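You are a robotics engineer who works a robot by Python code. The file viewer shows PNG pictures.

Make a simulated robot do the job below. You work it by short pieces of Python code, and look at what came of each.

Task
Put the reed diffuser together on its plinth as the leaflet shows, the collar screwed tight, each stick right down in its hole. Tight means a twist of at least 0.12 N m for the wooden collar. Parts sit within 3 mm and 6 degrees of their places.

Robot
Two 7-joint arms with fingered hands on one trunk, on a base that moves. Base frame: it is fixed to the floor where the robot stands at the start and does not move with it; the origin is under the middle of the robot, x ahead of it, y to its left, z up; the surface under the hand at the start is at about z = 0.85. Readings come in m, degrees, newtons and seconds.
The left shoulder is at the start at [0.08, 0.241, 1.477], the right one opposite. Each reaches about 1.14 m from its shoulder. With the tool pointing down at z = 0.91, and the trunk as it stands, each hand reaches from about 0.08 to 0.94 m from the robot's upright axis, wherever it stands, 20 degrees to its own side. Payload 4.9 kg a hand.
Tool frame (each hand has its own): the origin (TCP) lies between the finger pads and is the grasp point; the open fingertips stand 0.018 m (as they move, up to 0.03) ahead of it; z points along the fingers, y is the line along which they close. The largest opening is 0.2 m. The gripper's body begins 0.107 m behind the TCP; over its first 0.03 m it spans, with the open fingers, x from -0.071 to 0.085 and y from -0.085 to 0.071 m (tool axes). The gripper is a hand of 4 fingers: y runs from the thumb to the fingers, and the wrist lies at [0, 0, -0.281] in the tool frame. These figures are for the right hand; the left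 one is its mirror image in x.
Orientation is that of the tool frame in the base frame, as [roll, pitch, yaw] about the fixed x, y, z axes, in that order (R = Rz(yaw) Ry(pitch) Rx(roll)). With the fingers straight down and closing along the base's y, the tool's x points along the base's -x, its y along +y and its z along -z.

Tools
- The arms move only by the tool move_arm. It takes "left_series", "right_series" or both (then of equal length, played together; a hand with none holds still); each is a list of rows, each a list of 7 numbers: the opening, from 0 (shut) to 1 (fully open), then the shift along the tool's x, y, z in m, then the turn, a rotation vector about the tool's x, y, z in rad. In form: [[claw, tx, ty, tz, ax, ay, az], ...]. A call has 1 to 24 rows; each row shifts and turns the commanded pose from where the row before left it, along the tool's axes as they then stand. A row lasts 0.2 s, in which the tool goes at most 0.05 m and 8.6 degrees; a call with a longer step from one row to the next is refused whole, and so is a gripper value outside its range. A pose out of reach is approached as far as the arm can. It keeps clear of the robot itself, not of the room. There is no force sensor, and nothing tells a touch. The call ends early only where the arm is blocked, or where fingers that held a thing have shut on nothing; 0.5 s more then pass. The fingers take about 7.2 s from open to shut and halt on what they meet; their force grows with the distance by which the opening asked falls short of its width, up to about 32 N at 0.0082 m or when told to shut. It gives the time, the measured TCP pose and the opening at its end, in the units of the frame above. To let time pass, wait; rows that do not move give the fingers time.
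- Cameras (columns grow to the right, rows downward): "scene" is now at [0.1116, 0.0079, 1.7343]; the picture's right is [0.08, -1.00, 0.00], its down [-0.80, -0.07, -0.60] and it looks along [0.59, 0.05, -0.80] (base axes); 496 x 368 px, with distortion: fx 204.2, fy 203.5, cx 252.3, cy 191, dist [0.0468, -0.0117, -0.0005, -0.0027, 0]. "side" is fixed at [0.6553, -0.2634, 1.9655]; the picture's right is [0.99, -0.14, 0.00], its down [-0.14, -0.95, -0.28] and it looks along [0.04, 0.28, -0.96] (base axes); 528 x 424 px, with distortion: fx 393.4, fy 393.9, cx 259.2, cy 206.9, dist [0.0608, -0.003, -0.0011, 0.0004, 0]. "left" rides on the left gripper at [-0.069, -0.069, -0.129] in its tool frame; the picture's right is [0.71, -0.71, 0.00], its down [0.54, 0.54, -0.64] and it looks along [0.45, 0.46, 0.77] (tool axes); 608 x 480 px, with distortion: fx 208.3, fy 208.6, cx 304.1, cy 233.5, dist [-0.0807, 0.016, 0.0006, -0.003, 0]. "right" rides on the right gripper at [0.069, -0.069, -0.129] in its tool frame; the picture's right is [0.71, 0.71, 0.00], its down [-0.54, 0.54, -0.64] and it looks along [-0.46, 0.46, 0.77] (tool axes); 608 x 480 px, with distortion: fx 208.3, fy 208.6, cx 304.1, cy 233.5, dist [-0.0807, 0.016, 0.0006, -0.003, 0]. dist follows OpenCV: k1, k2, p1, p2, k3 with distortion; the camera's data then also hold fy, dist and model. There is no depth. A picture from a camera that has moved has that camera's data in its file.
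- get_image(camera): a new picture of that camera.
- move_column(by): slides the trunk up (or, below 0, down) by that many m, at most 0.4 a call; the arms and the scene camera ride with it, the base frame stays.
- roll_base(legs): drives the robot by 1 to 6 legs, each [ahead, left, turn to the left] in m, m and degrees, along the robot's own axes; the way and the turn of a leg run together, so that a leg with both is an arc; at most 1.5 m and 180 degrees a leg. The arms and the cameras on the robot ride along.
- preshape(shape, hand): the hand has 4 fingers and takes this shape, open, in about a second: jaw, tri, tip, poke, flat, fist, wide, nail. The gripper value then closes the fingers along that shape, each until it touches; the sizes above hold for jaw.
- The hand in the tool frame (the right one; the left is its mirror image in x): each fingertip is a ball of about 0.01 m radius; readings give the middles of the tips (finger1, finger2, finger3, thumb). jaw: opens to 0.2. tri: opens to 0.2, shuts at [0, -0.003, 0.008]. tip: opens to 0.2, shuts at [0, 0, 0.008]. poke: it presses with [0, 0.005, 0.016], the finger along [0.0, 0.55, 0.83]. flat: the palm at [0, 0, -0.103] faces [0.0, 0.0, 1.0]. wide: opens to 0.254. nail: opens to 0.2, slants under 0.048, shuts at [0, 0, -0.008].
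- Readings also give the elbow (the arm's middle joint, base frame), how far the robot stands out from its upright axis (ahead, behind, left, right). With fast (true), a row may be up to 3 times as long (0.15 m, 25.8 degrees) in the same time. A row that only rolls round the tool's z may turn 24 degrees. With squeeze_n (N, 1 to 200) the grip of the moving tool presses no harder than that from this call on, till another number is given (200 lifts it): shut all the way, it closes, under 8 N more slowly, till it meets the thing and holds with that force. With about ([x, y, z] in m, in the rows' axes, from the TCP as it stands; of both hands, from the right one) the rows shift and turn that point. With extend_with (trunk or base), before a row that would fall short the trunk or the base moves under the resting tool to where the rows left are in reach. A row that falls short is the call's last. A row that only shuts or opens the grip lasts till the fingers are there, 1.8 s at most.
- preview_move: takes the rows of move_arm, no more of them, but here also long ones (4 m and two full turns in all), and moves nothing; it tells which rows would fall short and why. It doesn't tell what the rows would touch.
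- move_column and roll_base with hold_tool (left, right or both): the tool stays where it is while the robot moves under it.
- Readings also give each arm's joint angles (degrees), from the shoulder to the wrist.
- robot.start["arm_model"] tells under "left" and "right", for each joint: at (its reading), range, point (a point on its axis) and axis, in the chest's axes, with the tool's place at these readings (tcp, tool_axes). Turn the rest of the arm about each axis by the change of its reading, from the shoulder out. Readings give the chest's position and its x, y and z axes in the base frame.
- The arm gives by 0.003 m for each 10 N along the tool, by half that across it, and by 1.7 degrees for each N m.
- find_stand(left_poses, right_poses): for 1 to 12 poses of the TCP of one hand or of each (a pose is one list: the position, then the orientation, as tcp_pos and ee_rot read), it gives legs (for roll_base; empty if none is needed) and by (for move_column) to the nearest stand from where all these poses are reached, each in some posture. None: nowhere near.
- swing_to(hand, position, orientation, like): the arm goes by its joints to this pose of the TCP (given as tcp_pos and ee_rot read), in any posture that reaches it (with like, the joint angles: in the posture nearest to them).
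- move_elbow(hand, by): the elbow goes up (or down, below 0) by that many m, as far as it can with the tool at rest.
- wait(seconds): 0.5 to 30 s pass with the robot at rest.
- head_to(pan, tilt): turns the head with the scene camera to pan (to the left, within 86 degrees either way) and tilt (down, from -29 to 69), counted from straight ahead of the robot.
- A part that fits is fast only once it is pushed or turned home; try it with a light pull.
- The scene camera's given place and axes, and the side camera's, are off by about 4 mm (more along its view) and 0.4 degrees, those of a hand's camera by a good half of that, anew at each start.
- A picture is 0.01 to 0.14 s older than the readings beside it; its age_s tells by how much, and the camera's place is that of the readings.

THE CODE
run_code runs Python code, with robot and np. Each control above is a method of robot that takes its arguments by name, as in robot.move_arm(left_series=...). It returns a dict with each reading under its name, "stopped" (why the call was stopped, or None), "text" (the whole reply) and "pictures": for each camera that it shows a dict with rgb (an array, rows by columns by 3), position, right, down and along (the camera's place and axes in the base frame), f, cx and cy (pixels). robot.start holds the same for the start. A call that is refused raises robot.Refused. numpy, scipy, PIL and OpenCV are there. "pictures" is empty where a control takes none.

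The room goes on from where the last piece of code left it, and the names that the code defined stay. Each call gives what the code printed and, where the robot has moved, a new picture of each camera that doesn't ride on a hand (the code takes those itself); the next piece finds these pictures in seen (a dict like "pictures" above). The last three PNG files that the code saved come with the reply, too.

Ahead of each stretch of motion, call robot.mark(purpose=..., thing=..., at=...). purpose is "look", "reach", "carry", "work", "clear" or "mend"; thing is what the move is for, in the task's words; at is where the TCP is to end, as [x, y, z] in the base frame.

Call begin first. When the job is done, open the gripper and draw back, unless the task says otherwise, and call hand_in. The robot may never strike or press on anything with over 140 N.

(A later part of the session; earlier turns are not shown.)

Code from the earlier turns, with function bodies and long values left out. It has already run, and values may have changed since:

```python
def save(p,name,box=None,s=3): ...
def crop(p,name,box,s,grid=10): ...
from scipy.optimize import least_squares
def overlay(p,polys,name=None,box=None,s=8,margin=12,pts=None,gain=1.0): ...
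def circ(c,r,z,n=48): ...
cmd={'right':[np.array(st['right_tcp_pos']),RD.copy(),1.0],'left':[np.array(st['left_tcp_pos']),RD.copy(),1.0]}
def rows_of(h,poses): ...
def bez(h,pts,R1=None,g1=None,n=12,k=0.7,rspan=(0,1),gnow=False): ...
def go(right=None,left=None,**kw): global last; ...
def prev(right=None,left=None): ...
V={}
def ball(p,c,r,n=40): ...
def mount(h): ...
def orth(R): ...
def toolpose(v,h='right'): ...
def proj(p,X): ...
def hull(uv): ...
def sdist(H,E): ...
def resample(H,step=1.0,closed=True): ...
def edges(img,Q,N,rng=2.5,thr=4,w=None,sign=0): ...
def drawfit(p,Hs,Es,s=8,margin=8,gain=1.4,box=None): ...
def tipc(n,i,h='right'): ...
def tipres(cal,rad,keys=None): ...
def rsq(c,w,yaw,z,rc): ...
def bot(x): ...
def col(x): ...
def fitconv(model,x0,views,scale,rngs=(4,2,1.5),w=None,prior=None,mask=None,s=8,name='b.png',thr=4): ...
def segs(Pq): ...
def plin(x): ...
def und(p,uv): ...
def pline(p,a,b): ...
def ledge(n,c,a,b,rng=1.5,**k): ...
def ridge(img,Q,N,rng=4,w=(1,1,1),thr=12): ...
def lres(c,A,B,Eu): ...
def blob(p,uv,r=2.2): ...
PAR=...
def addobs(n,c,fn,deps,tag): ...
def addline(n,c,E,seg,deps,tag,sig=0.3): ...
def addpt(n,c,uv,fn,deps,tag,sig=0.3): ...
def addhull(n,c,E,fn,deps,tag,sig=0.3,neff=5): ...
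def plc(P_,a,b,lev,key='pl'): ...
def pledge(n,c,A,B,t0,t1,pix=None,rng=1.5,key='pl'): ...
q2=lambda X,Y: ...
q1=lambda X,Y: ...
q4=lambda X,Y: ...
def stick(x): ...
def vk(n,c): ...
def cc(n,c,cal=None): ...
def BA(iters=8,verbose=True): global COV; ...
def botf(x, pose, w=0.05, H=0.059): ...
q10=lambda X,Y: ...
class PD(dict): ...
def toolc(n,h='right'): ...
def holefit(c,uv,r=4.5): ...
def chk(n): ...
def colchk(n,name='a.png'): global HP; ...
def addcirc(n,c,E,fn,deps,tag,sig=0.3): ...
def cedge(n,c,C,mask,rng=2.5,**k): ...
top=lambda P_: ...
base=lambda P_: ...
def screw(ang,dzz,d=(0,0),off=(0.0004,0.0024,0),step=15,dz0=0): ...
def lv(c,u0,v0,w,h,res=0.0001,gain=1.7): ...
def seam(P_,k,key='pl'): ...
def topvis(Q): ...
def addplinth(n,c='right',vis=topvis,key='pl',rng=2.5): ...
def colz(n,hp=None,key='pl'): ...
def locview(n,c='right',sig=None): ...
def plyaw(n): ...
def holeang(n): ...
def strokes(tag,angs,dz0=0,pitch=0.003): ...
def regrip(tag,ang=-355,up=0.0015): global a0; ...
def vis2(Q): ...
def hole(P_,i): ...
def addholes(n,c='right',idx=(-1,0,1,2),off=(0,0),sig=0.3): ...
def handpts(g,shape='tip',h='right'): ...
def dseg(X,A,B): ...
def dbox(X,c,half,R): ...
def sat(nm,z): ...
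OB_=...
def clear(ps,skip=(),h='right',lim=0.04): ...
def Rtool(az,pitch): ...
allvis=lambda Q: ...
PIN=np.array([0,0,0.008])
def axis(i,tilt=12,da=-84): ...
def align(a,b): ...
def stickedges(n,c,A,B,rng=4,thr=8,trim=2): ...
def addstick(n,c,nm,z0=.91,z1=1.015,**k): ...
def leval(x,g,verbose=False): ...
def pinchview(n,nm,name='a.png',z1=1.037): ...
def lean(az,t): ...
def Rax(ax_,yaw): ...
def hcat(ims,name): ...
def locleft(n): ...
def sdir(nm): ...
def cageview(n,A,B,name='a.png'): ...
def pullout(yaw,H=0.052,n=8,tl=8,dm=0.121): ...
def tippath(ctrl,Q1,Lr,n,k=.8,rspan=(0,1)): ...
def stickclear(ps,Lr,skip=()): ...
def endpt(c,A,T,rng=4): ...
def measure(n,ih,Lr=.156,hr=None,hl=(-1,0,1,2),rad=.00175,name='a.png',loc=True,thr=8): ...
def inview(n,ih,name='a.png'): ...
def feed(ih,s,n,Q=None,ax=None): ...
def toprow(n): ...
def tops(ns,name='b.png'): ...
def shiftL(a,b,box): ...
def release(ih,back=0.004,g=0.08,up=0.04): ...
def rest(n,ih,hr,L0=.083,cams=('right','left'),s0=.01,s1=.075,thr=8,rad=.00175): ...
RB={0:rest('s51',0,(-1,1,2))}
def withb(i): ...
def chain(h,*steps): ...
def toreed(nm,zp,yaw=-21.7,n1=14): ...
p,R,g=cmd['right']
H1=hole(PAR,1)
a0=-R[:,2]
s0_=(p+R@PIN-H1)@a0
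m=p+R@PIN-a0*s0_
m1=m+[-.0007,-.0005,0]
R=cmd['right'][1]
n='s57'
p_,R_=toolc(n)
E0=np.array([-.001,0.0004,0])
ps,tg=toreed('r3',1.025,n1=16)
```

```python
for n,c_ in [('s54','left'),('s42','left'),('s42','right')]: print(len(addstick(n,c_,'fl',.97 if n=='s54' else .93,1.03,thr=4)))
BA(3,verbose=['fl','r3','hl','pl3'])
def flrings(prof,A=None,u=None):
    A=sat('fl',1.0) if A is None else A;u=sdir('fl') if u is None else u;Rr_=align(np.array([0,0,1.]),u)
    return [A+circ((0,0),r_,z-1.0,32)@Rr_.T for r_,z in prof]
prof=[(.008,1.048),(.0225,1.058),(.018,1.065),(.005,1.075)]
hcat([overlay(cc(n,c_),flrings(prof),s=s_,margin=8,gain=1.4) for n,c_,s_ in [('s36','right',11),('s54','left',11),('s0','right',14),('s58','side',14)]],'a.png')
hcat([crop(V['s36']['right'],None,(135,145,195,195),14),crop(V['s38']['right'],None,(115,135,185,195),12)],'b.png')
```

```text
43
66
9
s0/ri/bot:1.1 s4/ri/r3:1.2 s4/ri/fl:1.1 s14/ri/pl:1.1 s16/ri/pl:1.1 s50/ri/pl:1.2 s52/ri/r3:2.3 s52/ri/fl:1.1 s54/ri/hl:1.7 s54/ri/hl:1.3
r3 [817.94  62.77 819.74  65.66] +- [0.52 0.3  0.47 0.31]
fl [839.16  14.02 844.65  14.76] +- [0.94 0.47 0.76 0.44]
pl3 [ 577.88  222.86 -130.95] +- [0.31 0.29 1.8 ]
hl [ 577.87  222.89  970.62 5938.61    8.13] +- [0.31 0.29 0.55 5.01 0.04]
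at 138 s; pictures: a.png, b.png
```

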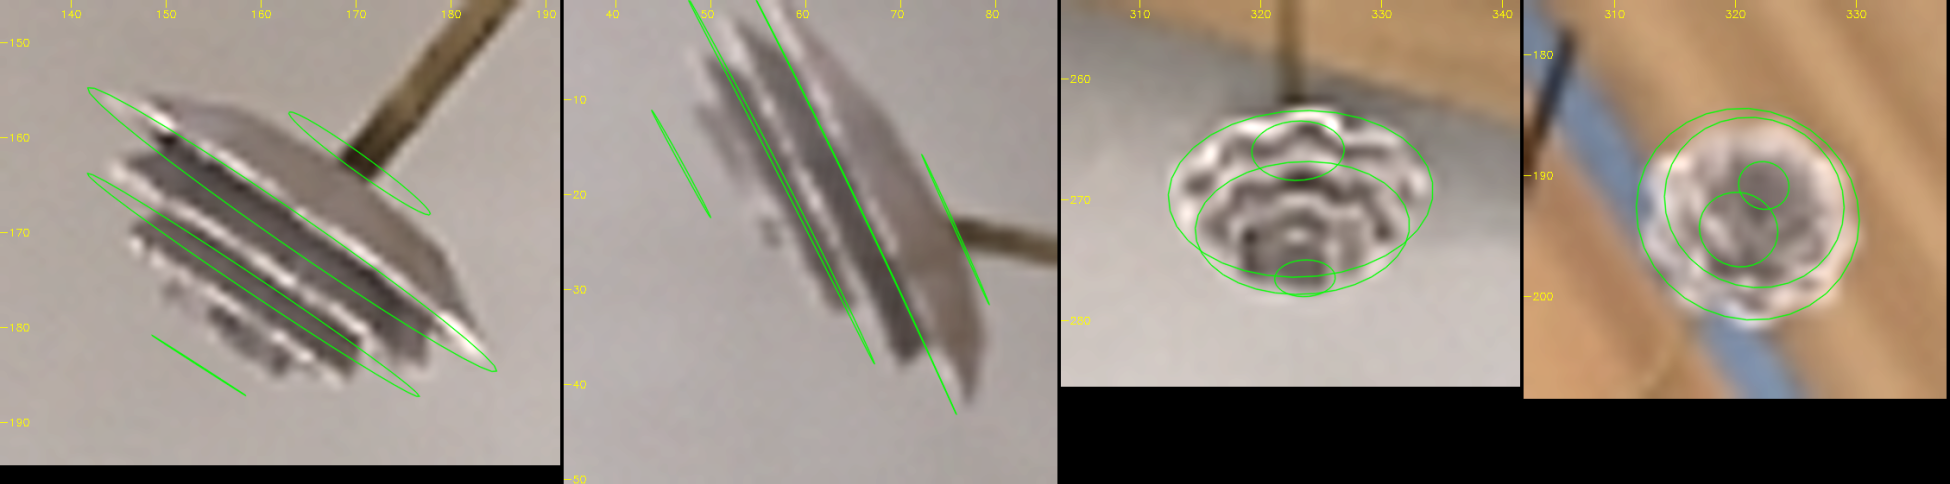

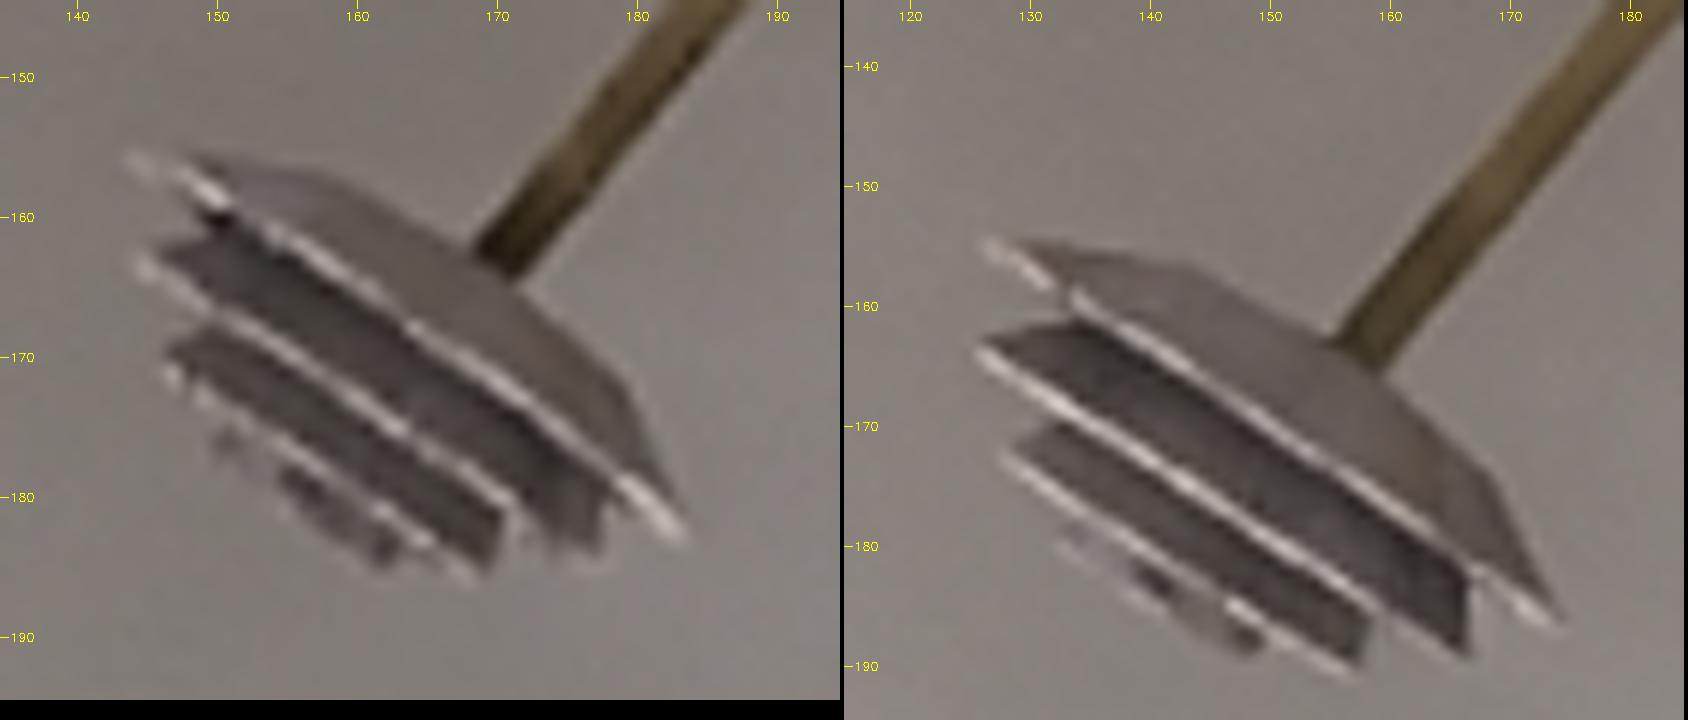

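```python
FC=sat('fl',1.06)
OB_['flhead']=lambda X:np.hypot(np.maximum(np.linalg.norm((X-FC)[:,:2],axis=1)-.0215,0),np.maximum(np.abs(X[:,2]-1.06)-.011,0))
a3=sdir('r3')
for yaw in (-27,-22,-19,-16):
    for a in (a3,lean(115,3)):
        Q=Rax(a,yaw);print(yaw,end=' ');clear([(sat('r3',z)-Q@PIN,Q,.07) for z in (1.025,1.035,1.05)],['r3'])
def toreed3():
    yaw=-19;Q=Rax(lean(120,2.5),yaw);tg=sat('r3',1.025)-Q@PIN-E0;p,R,g=cmd['right'];Qa=Rax(lean(180,6),yaw);ab=sat('r3',1.052)-Qa@PIN-E0
    return chain('right',lambda:bez('right',[p+[.03,-.04,.008],ab+[-.05,.02,.03],ab+[0,0,.02],ab],Qa,.07,n=16,k=.6,rspan=(0,.6)),lambda:bez('right',[tg],Q,n=5,k=.35)),tg
ps,tg=toreed3();clear(ps,lim=.06);print(max(np.degrees(np.linalg.norm(a[4:])) for a in rows_of('right',ps)));prev(ps)
```

```text
-27 {'shelf': (0.0137, 2, 'body'), 'flhead': (-0.0002, 0, 'f3'), 'fl': (0.0251, 0, 'f3')}
-27 {'shelf': (0.0167, 2, 'body'), 'flhead': (0.0, 0, 'f3'), 'fl': (0.026, 0, 'f3')}
-22 {'shelf': (0.0137, 2, 'body'), 'flhead': (0.0038, 0, 'f3'), 'fl': (0.0275, 0, 'f3')}
-22 {'shelf': (0.0167, 2, 'body'), 'flhead': (0.0042, 0, 'f3'), 'fl': (0.0283, 0, 'f3')}
-19 {'shelf': (0.0137, 2, 'body'), 'flhead': (0.0061, 0, 'f3'), 'fl': (0.0289, 0, 'f3')}
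-19 {'shelf': (0.0167, 2, 'body'), 'flhead': (0.0066, 0, 'f3'), 'fl': (0.0297, 0, 'f3')}
-16 {'shelf': (0.0137, 2, 'body'), 'flhead': (0.0043, 0, 'th'), 'fl': (0.0275, 0, 'th')}
-16 {'shelf': (0.0167, 2, 'body'), 'flhead': (0.0059, 0, 'th'), 'fl': (0.0285, 0, 'th')}
{'shelf': (0.0195, 10, 'body'), 'flhead': (0.0058, 18, 'f3'), 'r3': (0.0034, 18, 'f1'), 'fl': (0.0287, 20, 'th'), 'b0': (0.0197, 1, 'f1'), 'b1': (0.0127, 0, 'f2')}
7.540283356364961
every row is in reach
right fingertips at the last pose, as now bent (base frame): [[0.803, 0.07, 1.024], [0.825, 0.08, 1.024], [0.836, 0.059, 1.026], [0.814, 0.048, 1.026]]
at 138 s; pictures: scene, side
```

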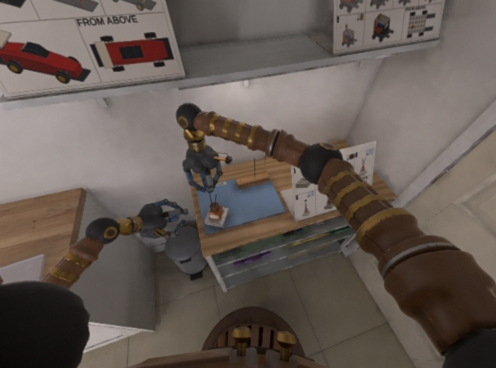

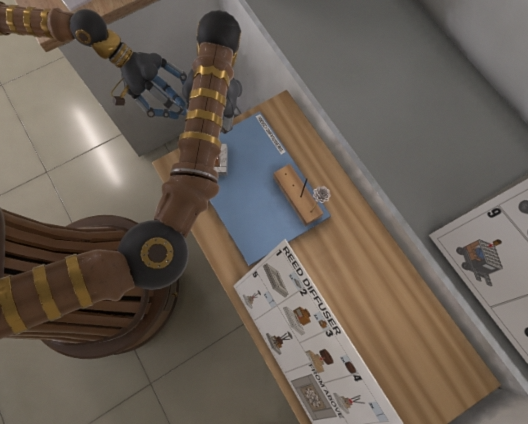

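```python
robot.mark(purpose='reach',thing='reed stick',at=list(map(float,tg)))
r=go(ps);chk('s59');n='s59'
print(len(addstick(n,'right','r3',.91,.965)),len(addstick(n,'right','fl',.91,.965,thr=4)))
locview(n);locleft(n);p_,R_=toolc(n);print('base',sat('r3',1.025)-p_-R_@PIN)
cageview(n,sat('r3',.903),sat('r3',1.037));save(V[n]['right'],'b.png',(150,100,450,360),4)
```

```text
t 142.2 stopped None chest [0.0049, 0.0032, 1.4775]
right pos [0.8192, 0.0661, 1.0328] rot [-178.1, 1.9, 161.2] gap 0.0137 | err mm [-1.2  0.8 -0.2] deg [-0.25  0.07  0.16]
  tips [[0.0169, -0.0001, 0.008], [-0.0003, 0.0171, 0.0086], [-0.0171, -0.0001, 0.0073], [0.0003, -0.0166, 0.0078]] 
  q [1.0, 71.2, -76.1, 51.5, 64.3, -89.5, -22.7] elbow [0.5053, -0.21, 1.3429]
camtool [0.8191 0.067  1.0335] err [-1.3  1.8  0.6] [-0.29  0.08  0.15]
21 6
base [ 0.0001 -0.001  -0.0006]
at 142 s; pictures: scene, side, a.png, b.png
```

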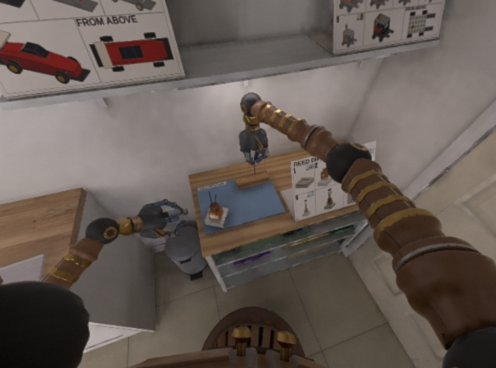

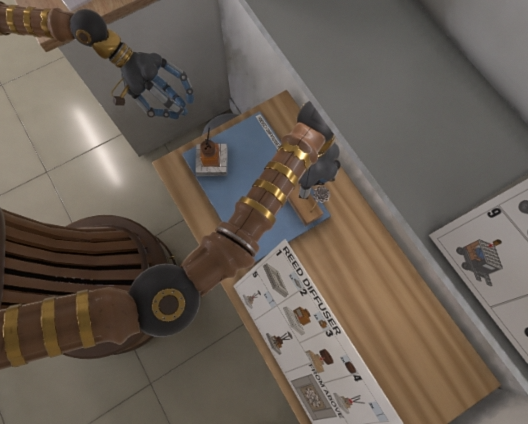

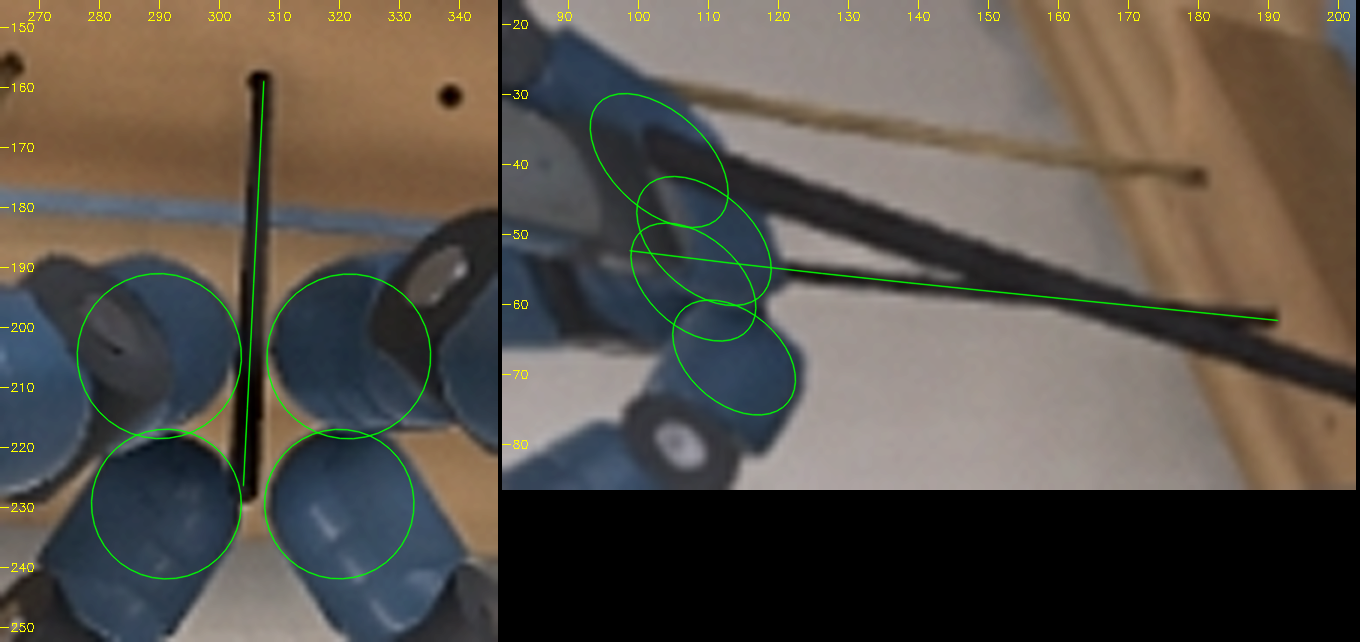

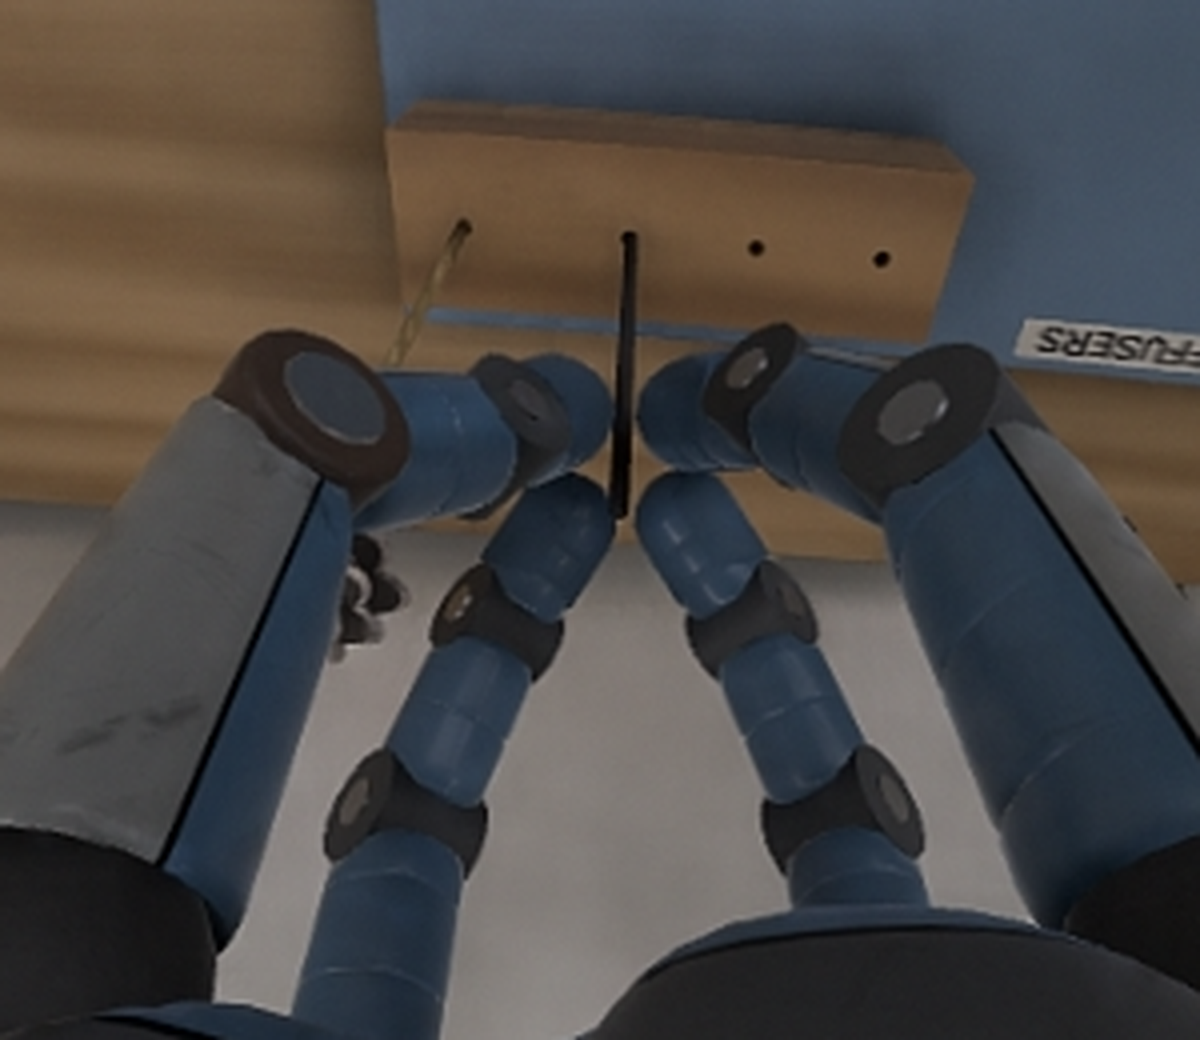

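```python
p,R,g=cmd['right'];r=go([(p,R,0.005)],squeeze_n=8);chk('s60')
del OB_['r3']
E0=np.array([-.001,0.0,0.0005]);Lr=.156
ax=axis(2);Q=Rax(ax,-18);t1=hole(PAR,2)+ax*.011-E0
p1=pullout(-19,dm=.122,n=7)
ps=chain('right',lambda:p1,lambda:tippath([(.68,.06,.95),(.55,.12,1.0),t1+[-.04,-.03,.018],t1+ax*.008+[-.004,-.003,0],t1],Q,Lr,17,k=.8,rspan=(.3,1)))
clear(ps,lim=.06);stickclear(ps[7:],Lr);print(max(np.linalg.norm(a[1:4]) for a in rows_of('right',ps)))
prev(ps);tops(['s59','s60'])
```

```text
t 143.3 stopped None chest [0.0048, 0.0029, 1.4775]
right pos [0.8192, 0.0654, 1.033] rot [-178.1, 1.9, 161.2] gap 0.0 | err mm [-1.2  0.1  0. ] deg [-0.25  0.07  0.16]
  tips [[0.0093, -0.0001, 0.009], [-0.0002, 0.009, 0.0096], [-0.0101, -0.0005, 0.008], [0.0007, -0.0086, 0.0084]] 
  q [1.2, 71.2, -76.2, 51.7, 64.3, -89.5, -22.6] elbow [0.5075, -0.2105, 1.3373]
camtool [0.8188 0.0663 1.0334] err [-1.5  1.   0.4] [-0.27  0.16  0.15]
{'shelf': (0.018, 4, 'body'), 'flhead': (0.0061, 0, 'f3'), 'fl': (0.0318, 0, 'th')}
stick {'rack': (0.0179, 0), 'bottle': (0.0089, 16), 'b0': (0.0099, 16), 'b1': (0.0102, 16)}
0.041272695931225255
every row is in reach
right fingertips at the last pose, as now bent (base frame): [[0.538, 0.243, 1.131], [0.549, 0.249, 1.132], [0.556, 0.238, 1.136], [0.544, 0.232, 1.135]]
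at 143 s; pictures: scene, side, b.png
```

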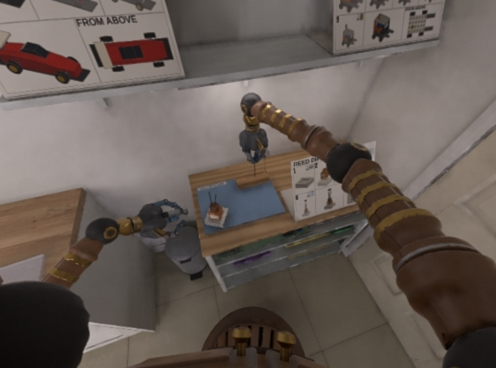

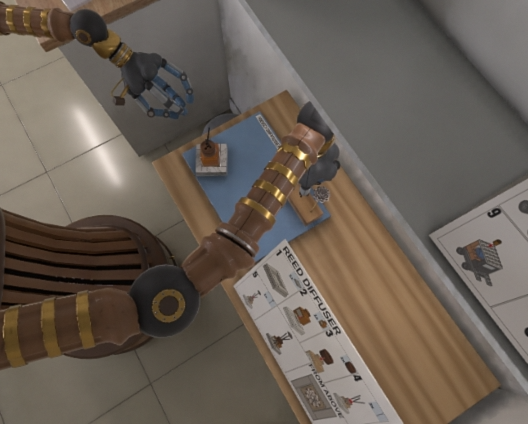

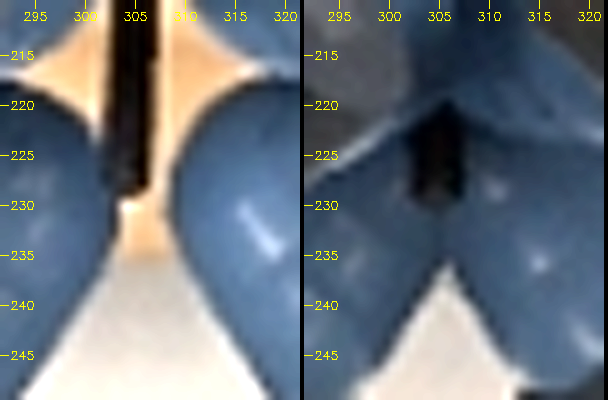

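```python
robot.mark(purpose='carry',thing='reed stick',at=list(map(float,hole(PAR,2)+axis(2)*.077)))
t1=t1+[0.0005,-0.0025,0]
ps=chain('right',lambda:p1,lambda:tippath([(.68,.06,.95),(.55,.12,1.0),t1+[-.04,-.03,.018],t1+ax*.008+[-.004,-.003,0],t1],Q,Lr,17,k=.8,rspan=(.3,1)))
r=go(ps);chk('s61')
save(V['s61']['left'],'b.png',(0,0,400,200),3)
A,T,u,hgt,off=measure('s61',2,Lr,hr=(),hl=(-1,2));print(T-hole(PAR,2),u)
```

```text
t 148.4 stopped None chest [0.0047, 0.0037, 1.4746]
right pos [0.5446, 0.2389, 1.1418] rot [-174.5, 10.8, 162.7] gap 0.0 | err mm [-2.3 -1.4  0.5] deg [-0.21  0.06  0.16]
  tips [[0.0093, -0.0001, 0.009], [-0.0002, 0.009, 0.0096], [-0.0101, -0.0005, 0.008], [0.0007, -0.0086, 0.0084]] 
  q [-7.9, 82.7, -89.0, 90.0, 75.1, -100.3, 24.9] elbow [0.5141, -0.1393, 1.4174]
camtool [0.5446 0.2395 1.1426] err [-2.3 -0.8  1.3] [-0.19  0.28  0.27]
len 0.1534 tip in tool [  4.   -1.6 161.6] height 0.0139 off mm [-6.1  -4.25 -0.31] angle to axis 3.4 res [ 4.9 -0.1  0.2 -0.9  3.9 -0.1] 9 91
[-0.0082 -0.0023  0.0133] [-0.0912  0.1527  0.984 ]
at 148 s; pictures: scene, side, b.png, a.png
```

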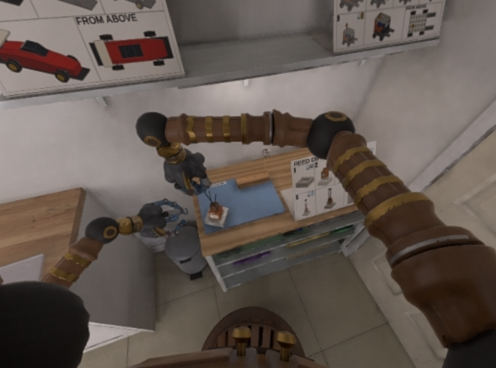

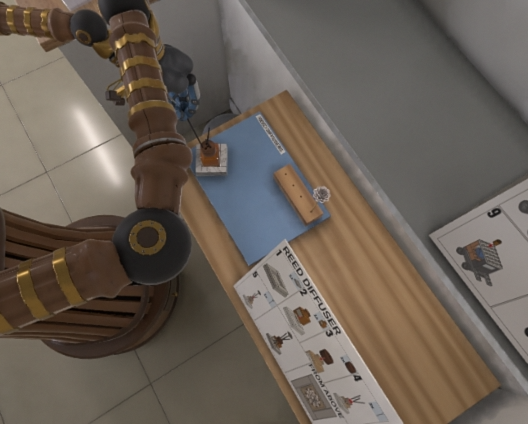

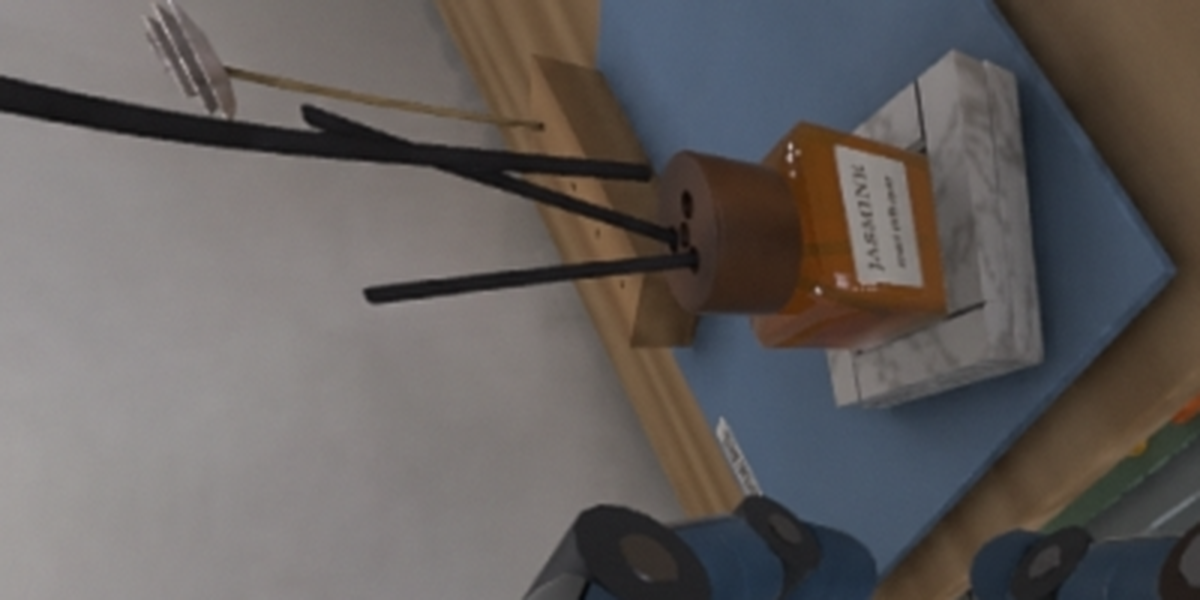

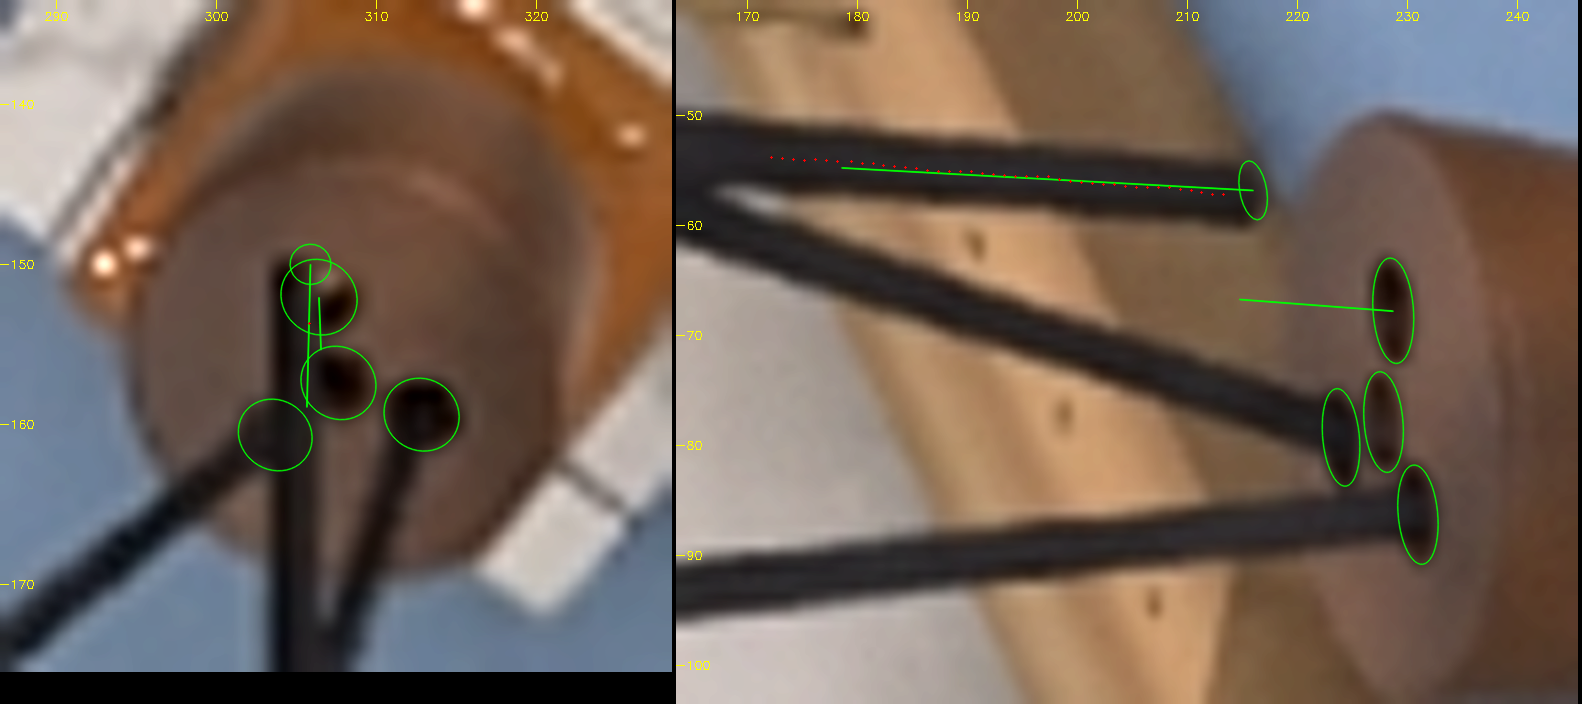

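```python
def measure2(n,ih,Er,endr,Lr,El=None,rad=.00175,x0=None,name='a.png',A0off=(0,0,0),sigA=.0012,segs=((.002,.028),(.065,.09))):
    cr,cl=cc(n,'right'),cc(n,'left');p_,R_=toolc(n);A0=p_+R_@(PIN+A0off);x=np.r_[A0,p_+R_@(PIN+[0,0,Lr])] if x0 is None else x0;Er=np.array(Er,float)
    for it in range(3):
        A,T=x[:3],x[3:];u=(A-T)/np.linalg.norm(A-T)
        El_=np.vstack([stickedges(n,'left',T+u*a,T+u*b,rng=6) for a,b in segs]) if El is None else np.array(El,float)
        ends=[(cl,)+endpt(cl,A,T,4)]+([(cr,np.array(endr,float),np.array([0,-1.]))] if endr is not None else []);Ur,Ul=und(cr,Er),und(cl,El_)
        def f(x):
            A,T=x[:3],x[3:];u=(A-T)/np.linalg.norm(A-T);o=[lres(cr,A,T,Ur)*np.sqrt(4/len(Er))/.2,lres(cl,A,T,Ul)*np.sqrt(4/len(El_))/.15,(A-A0)/sigA,[(np.linalg.norm(A-T)-Lr)/.003]]
            rim=T+circ((0,0),rad,0,24)@align(np.array([0,0,1.]),u).T
            for c,e,d in ends:
                if e is not None: o.append([((proj(c,rim)@d).max()-e@d)/.4])
            return np.concatenate(o)
        s=least_squares(f,x,x_scale=1e-3,loss='soft_l1',f_scale=1.5);x=s.x
    A,T=x[:3],x[3:];u=(A-T)/np.linalg.norm(A-T);H=hole(PAR,ih);ax=axis(ih) if ih>=0 else np.array([0,0,1.]);hgt=(T-H)@ax;off=T-H-ax*hgt
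    print('len %.4f'%np.linalg.norm(A-T),'tip in tool',np.round(R_.T@(T-p_)*1e3,1),'height %.4f'%hgt,'off mm',np.round(off*1e3,2),'angle to axis %.1f'%np.degrees(np.arccos(u@ax)),'res',np.round(s.fun[-6:],1),len(Er),len(El_))
    rim=T+circ((0,0),rad,0,24)@align(np.array([0,0,1.]),u).T
    hcat([drawfit(c,[proj(c,circ(hole(PAR,i),.0035,H[2])) for i in (-1,0,1,2)]+[proj(c,rim),proj(c,[T+u*.03,T]),proj(c,[H,H+ax*hgt]),proj(c,circ(hole(PAR,-1),.0206,H[2]-.0007))],[E],s=s_,margin=5,gain=1.6) for c,E,s_ in ((cr,Er,16),(cl,El_,11))],name)
    return A,T,u,hgt,off
def vridge(n,rows,col=305,rng=3.2,thr=6):
    E,w=ridge(V[n]['right']['rgb'],np.array([(col,r_) for r_ in rows],float),np.tile([1.,0],(len(rows),1)),rng,thr=thr);print(np.round(np.c_[E,w],1).tolist());return E
Er=vridge('s61',[164,165,166,167,168,169,170,190,192,194,196],304.7)
addholes('s61','right',idx=(-1,1),sig=.25);locview('s61')
A,T,u,hgt,off=measure2('s61',2,Er[Er[:,1]<172],(304.6,149.2),Lr,x0=np.r_[A,T])
crop(V['s61']['right'],'b.png',(280,135,330,240),9);
```

```text
[[305.0, 164.0, 3.1], [305.0, 165.0, 3.1], [305.0, 166.0, 3.1], [305.0, 167.0, 3.1], [304.9, 168.0, 3.0], [304.8, 169.0, 3.1], [304.8, 170.0, 3.0], [304.4, 190.0, 5.3], [305.1, 194.0, 4.6], [305.3, 196.0, 4.2]]
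len 0.1553 tip in tool [  1.8  -2.  163.3] height 0.0123 off mm [-4.09 -5.36  0.16] angle to axis 2.3 res [ 2.   1.4  0.1 -0.2  0.1 -0.3] 7 72
at 148 s; pictures: a.png, b.png
```

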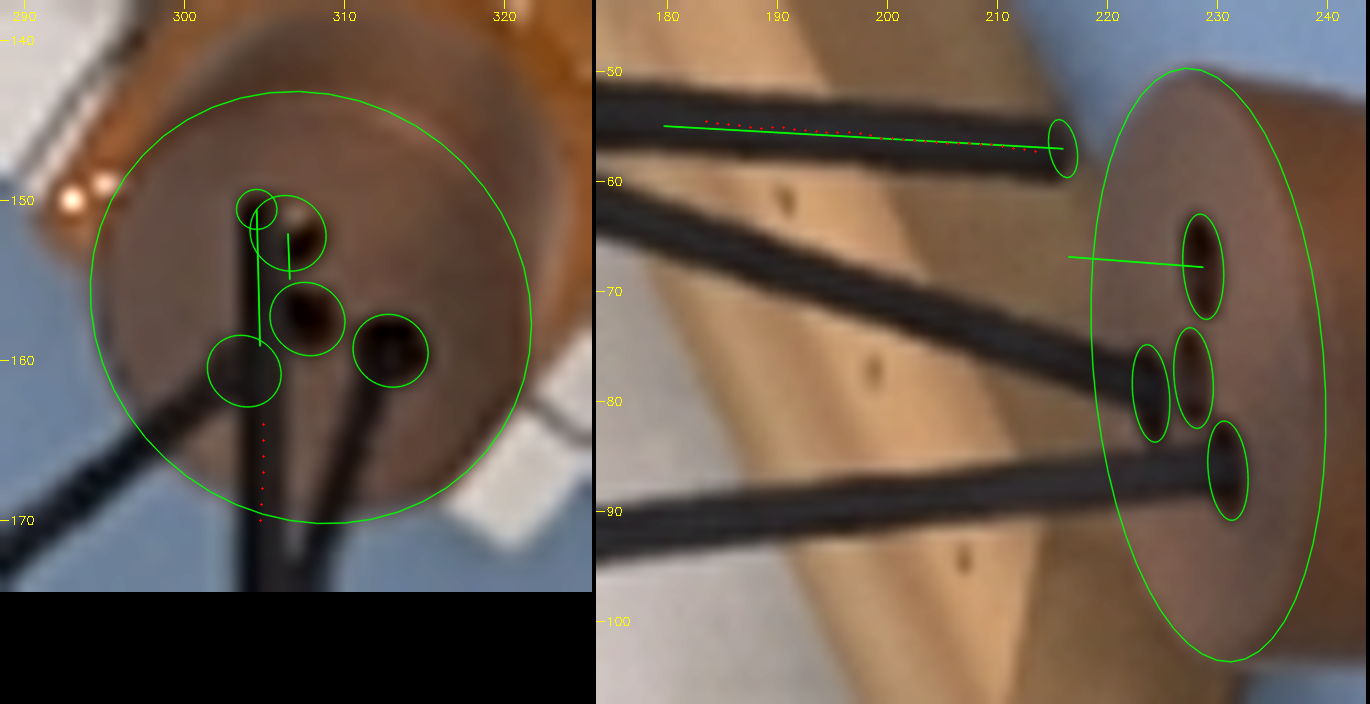

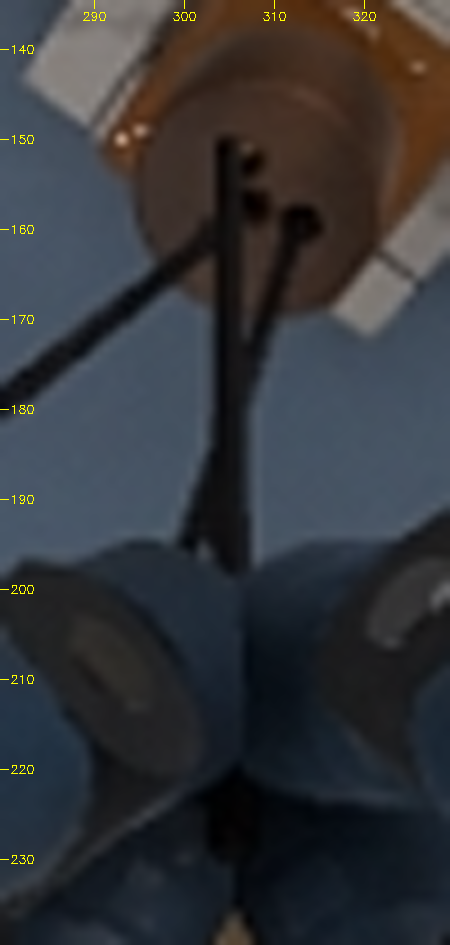

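```python
p,R,g=cmd['right'];d=-off*.9
r=go(bez('right',[p+d-ax*.003,p+d-ax*(hgt-.004)],n=5));chk('s62');n='s62'
locleft(n);addholes(n,'left',idx=(-1,2),sig=.2);locview(n,'left')
for it in range(2): addplinth(n,'right',vis=lambda Q:Q[:,1]<180,key='pl3',rng=2);locview(n)
Er=vridge(n,list(range(162,172)),304.7)
A,T,u,hgt,off=measure2(n,2,[(304.6,151),(304.8,168)],(304.6,149.2),Lr,x0=np.r_[A,T]+np.tile(cmd['right'][0]-p,2),segs=((.004,.02),(.07,.095)))
```

```text
t 149.7 stopped None chest [0.0046, 0.0036, 1.4746]
right pos [0.5499, 0.2426, 1.1327] rot [-174.5, 10.8, 162.7] gap 0.0 | err mm [-1.9 -1.3 -0.3] deg [-0.21  0.06  0.16]
  tips [[0.0093, -0.0001, 0.009], [-0.0002, 0.009, 0.0096], [-0.0101, -0.0005, 0.008], [0.0007, -0.0086, 0.0084]] 
  q [-8.5, 82.1, -89.4, 88.3, 74.3, -99.6, 23.9] elbow [0.5122, -0.1337, 1.4116]
camtool [0.5491 0.2441 1.1328] err [-2.7  0.2 -0.3] [-0.16  0.15  0.15]
[[304.8, 162.0, 2.9], [304.8, 163.0, 2.9], [304.8, 164.0, 2.7], [304.2, 165.0, 1.5], [304.2, 166.0, 1.5], [304.2, 167.0, 1.5], [304.1, 168.0, 1.6], [305.5, 169.0, 4.2], [305.4, 170.0, 4.2], [305.3, 171.0, 4.1]]
len 0.1546 tip in tool [  1.6  -1.6 162.3] height 0.0036 off mm [ 0.52  0.56 -0.  ] angle to axis 1.0 res [ 0.1 -0.1  0.2 -0.5  0.3 -1.4] 2 61
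at 150 s; pictures: scene, side, a.png
```

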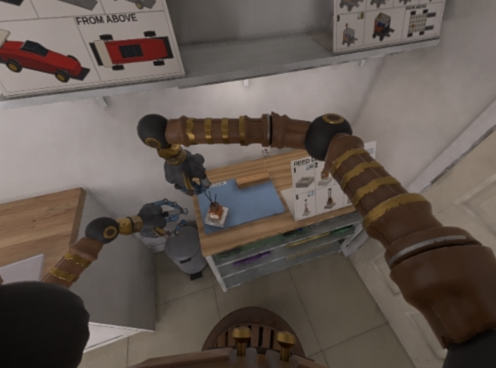

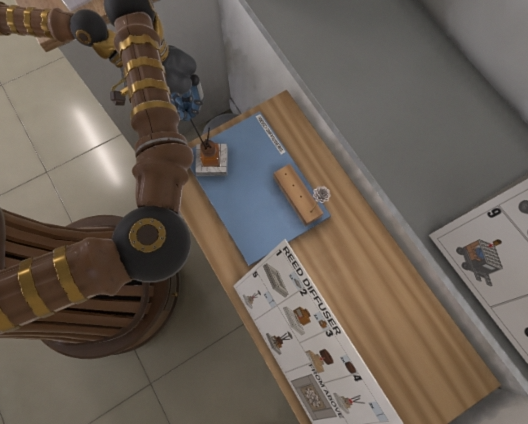

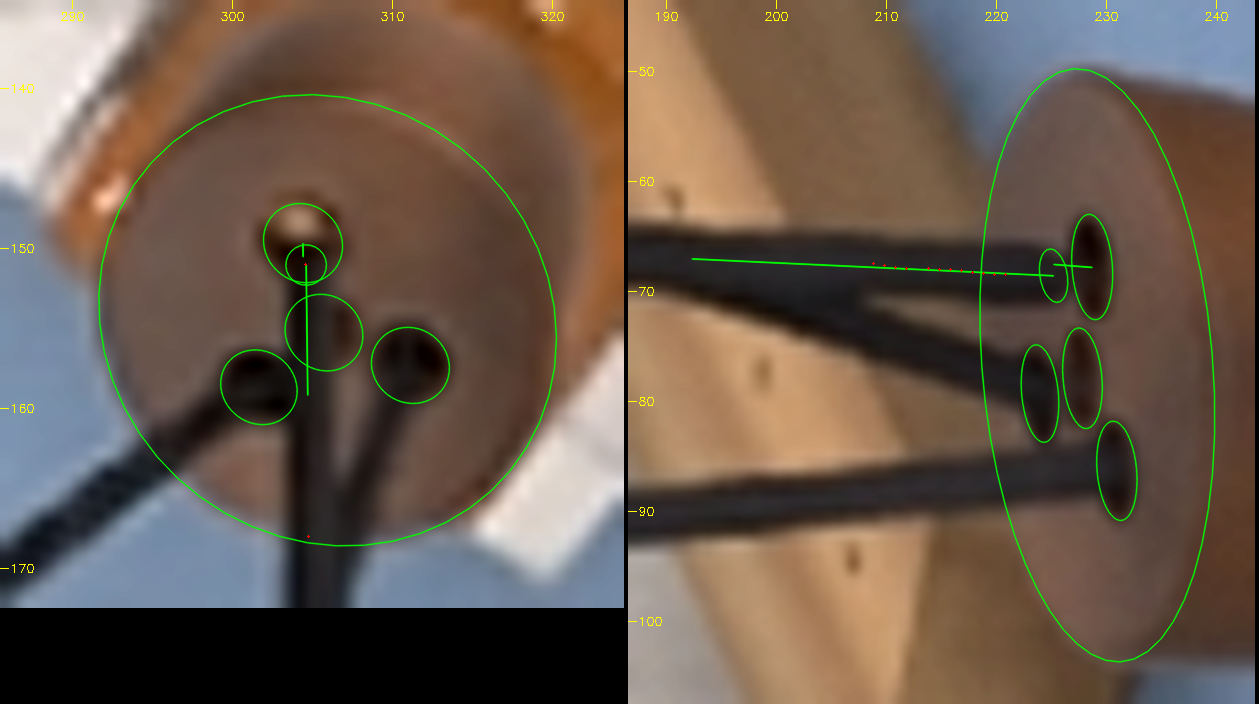

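```python
p,R,g=cmd['right'];E0=np.array([-.0015,-.0004,0])
ps=chain('right',lambda:[(p-off*.7-ax*s_,R,g) for s_ in (.003,.008,.014)],lambda:feed(2,.110,5))
clear(ps);r=go(ps);chk('s63');inview('s63',2);tops(['s62','s63'])
```

```text
{'b0': (0.0295, 7, 'f3'), 'b1': (0.0274, 7, 'f3')}
t 151.6 stopped None chest [0.0047, 0.0036, 1.4746]
right pos [0.5546, 0.2364, 1.0862] rot [-174.5, 10.8, 162.7] gap 0.0 | err mm [-0.8  1.4  0.2] deg [-0.21  0.06  0.16]
  tips [[0.0093, -0.0001, 0.009], [-0.0002, 0.009, 0.0096], [-0.0103, 0.0003, 0.0092], [0.0004, -0.0087, 0.009]] 
  q [-7.6, 79.4, -92.3, 87.6, 71.6, -96.4, 23.3] elbow [0.5106, -0.1388, 1.393]
camtool [0.5553 0.2353 1.0863] err [-0.1  0.3  0.2] [-0.06  0.17  0.18]
at 152 s; pictures: scene, side, a.png, b.png
```

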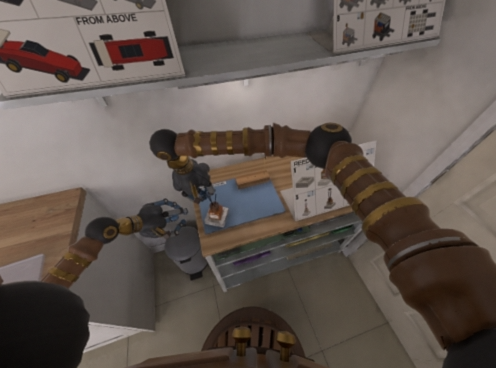

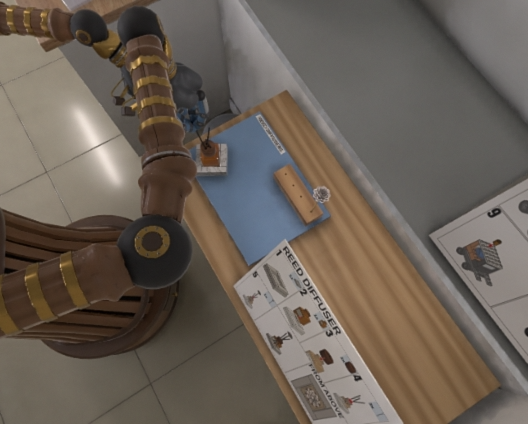

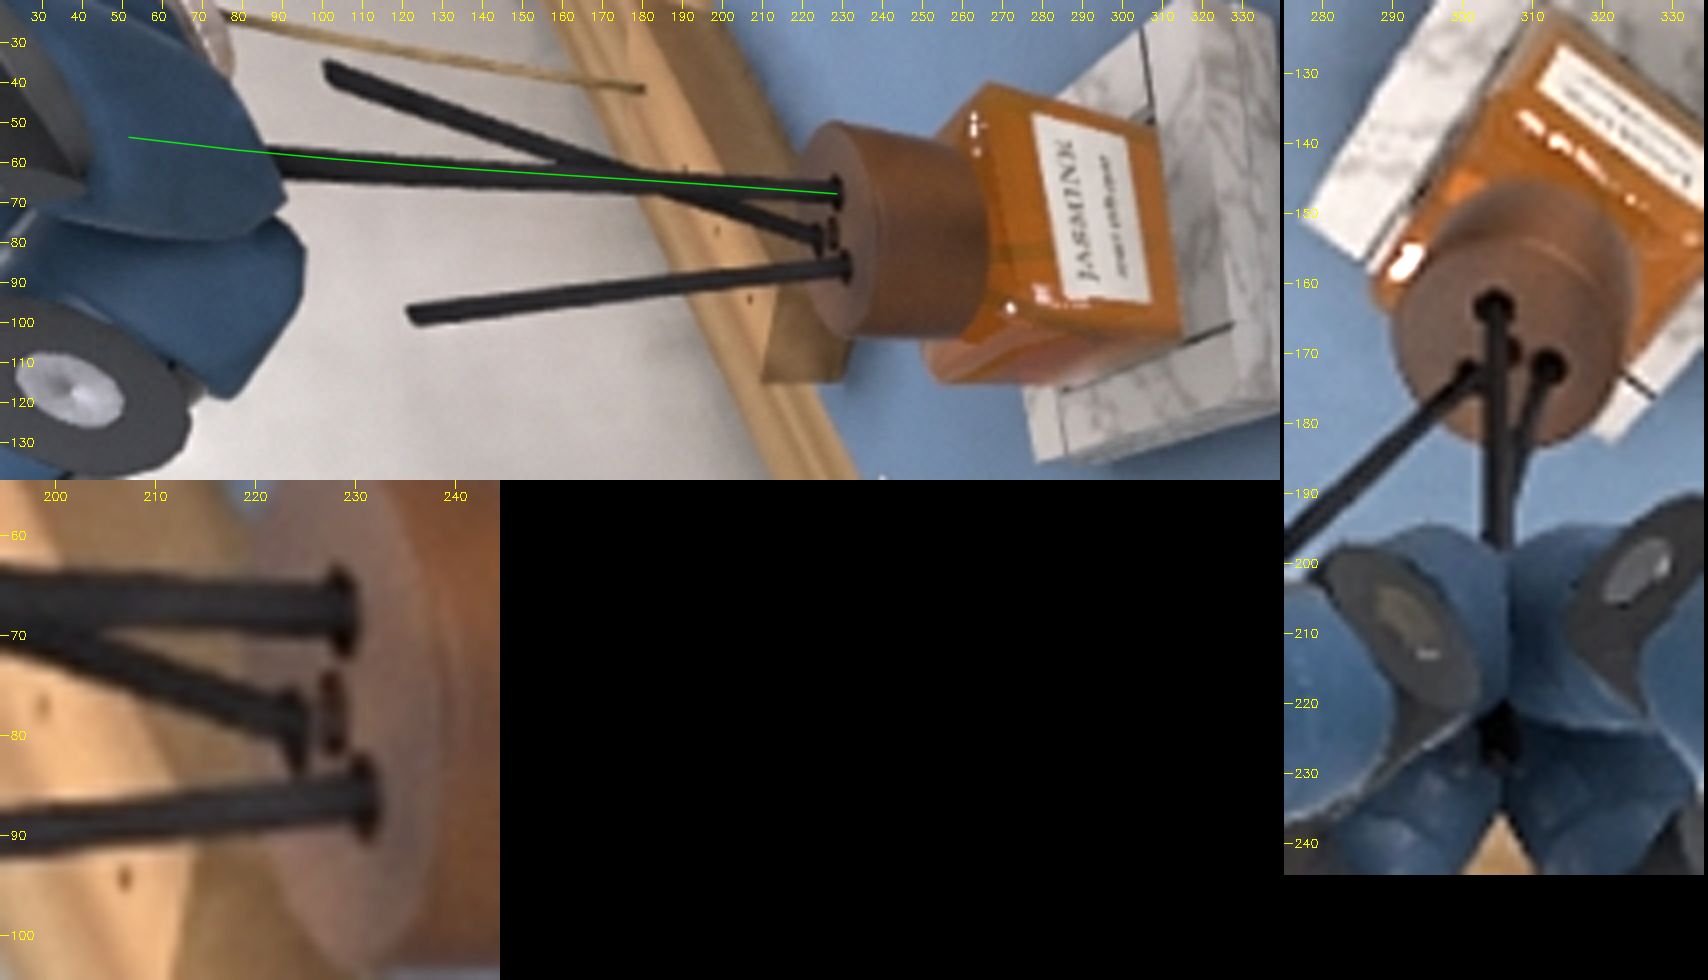

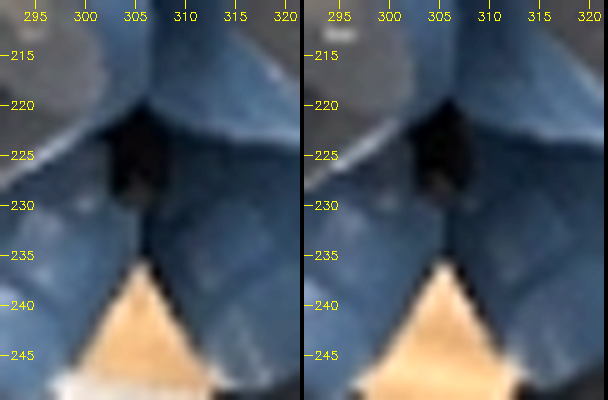

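```python
E0=np.array([-.0007,.0003,0])
ps=feed(2,.066,8);clear(ps);clear([(q,Q_,.065) for q,Q_,g in ps[:-1]])
r=go(ps);chk('s64');inview('s64',2);tops(['s63','s64'])
n='s64'
for it in range(2): addplinth(n,'right',vis=lambda Q:Q[:,1]<180,key='pl3',rng=2);locview(n)
p_,R_=toolc(n);print(n,(p_+R_@PIN-hole(PAR,2))@axis(2))
```

```text
{'b0': (0.0061, 7, 'f3'), 'b1': (0.0058, 7, 'f3')}
{'b0': (0.005, 6, 'f3'), 'b1': (0.0053, 6, 'f3')}
t 153.8 stopped None chest [0.0036, 0.0039, 1.4774]
right pos [0.5589, 0.2265, 1.0446] rot [-174.6, 10.9, 162.7] gap 0.0 | err mm [-2.3 -1.5  1.6] deg [-0.15 -0.06  0.18]
  tips [[0.0093, -0.0001, 0.009], [-0.0002, 0.009, 0.0096], [-0.0091, -0.0002, 0.0073], [-0.0003, -0.0091, 0.008]] 
  q [-6.9, 76.6, -94.8, 86.5, 68.8, -93.5, 22.6] elbow [0.5079, -0.1503, 1.3695]
camtool [0.558  0.2276 1.0444] err [-3.2 -0.4  1.4] [-0.05  0.04  0.27]
s64 0.0681140170740108
at 154 s; pictures: scene, side, a.png, b.png
```

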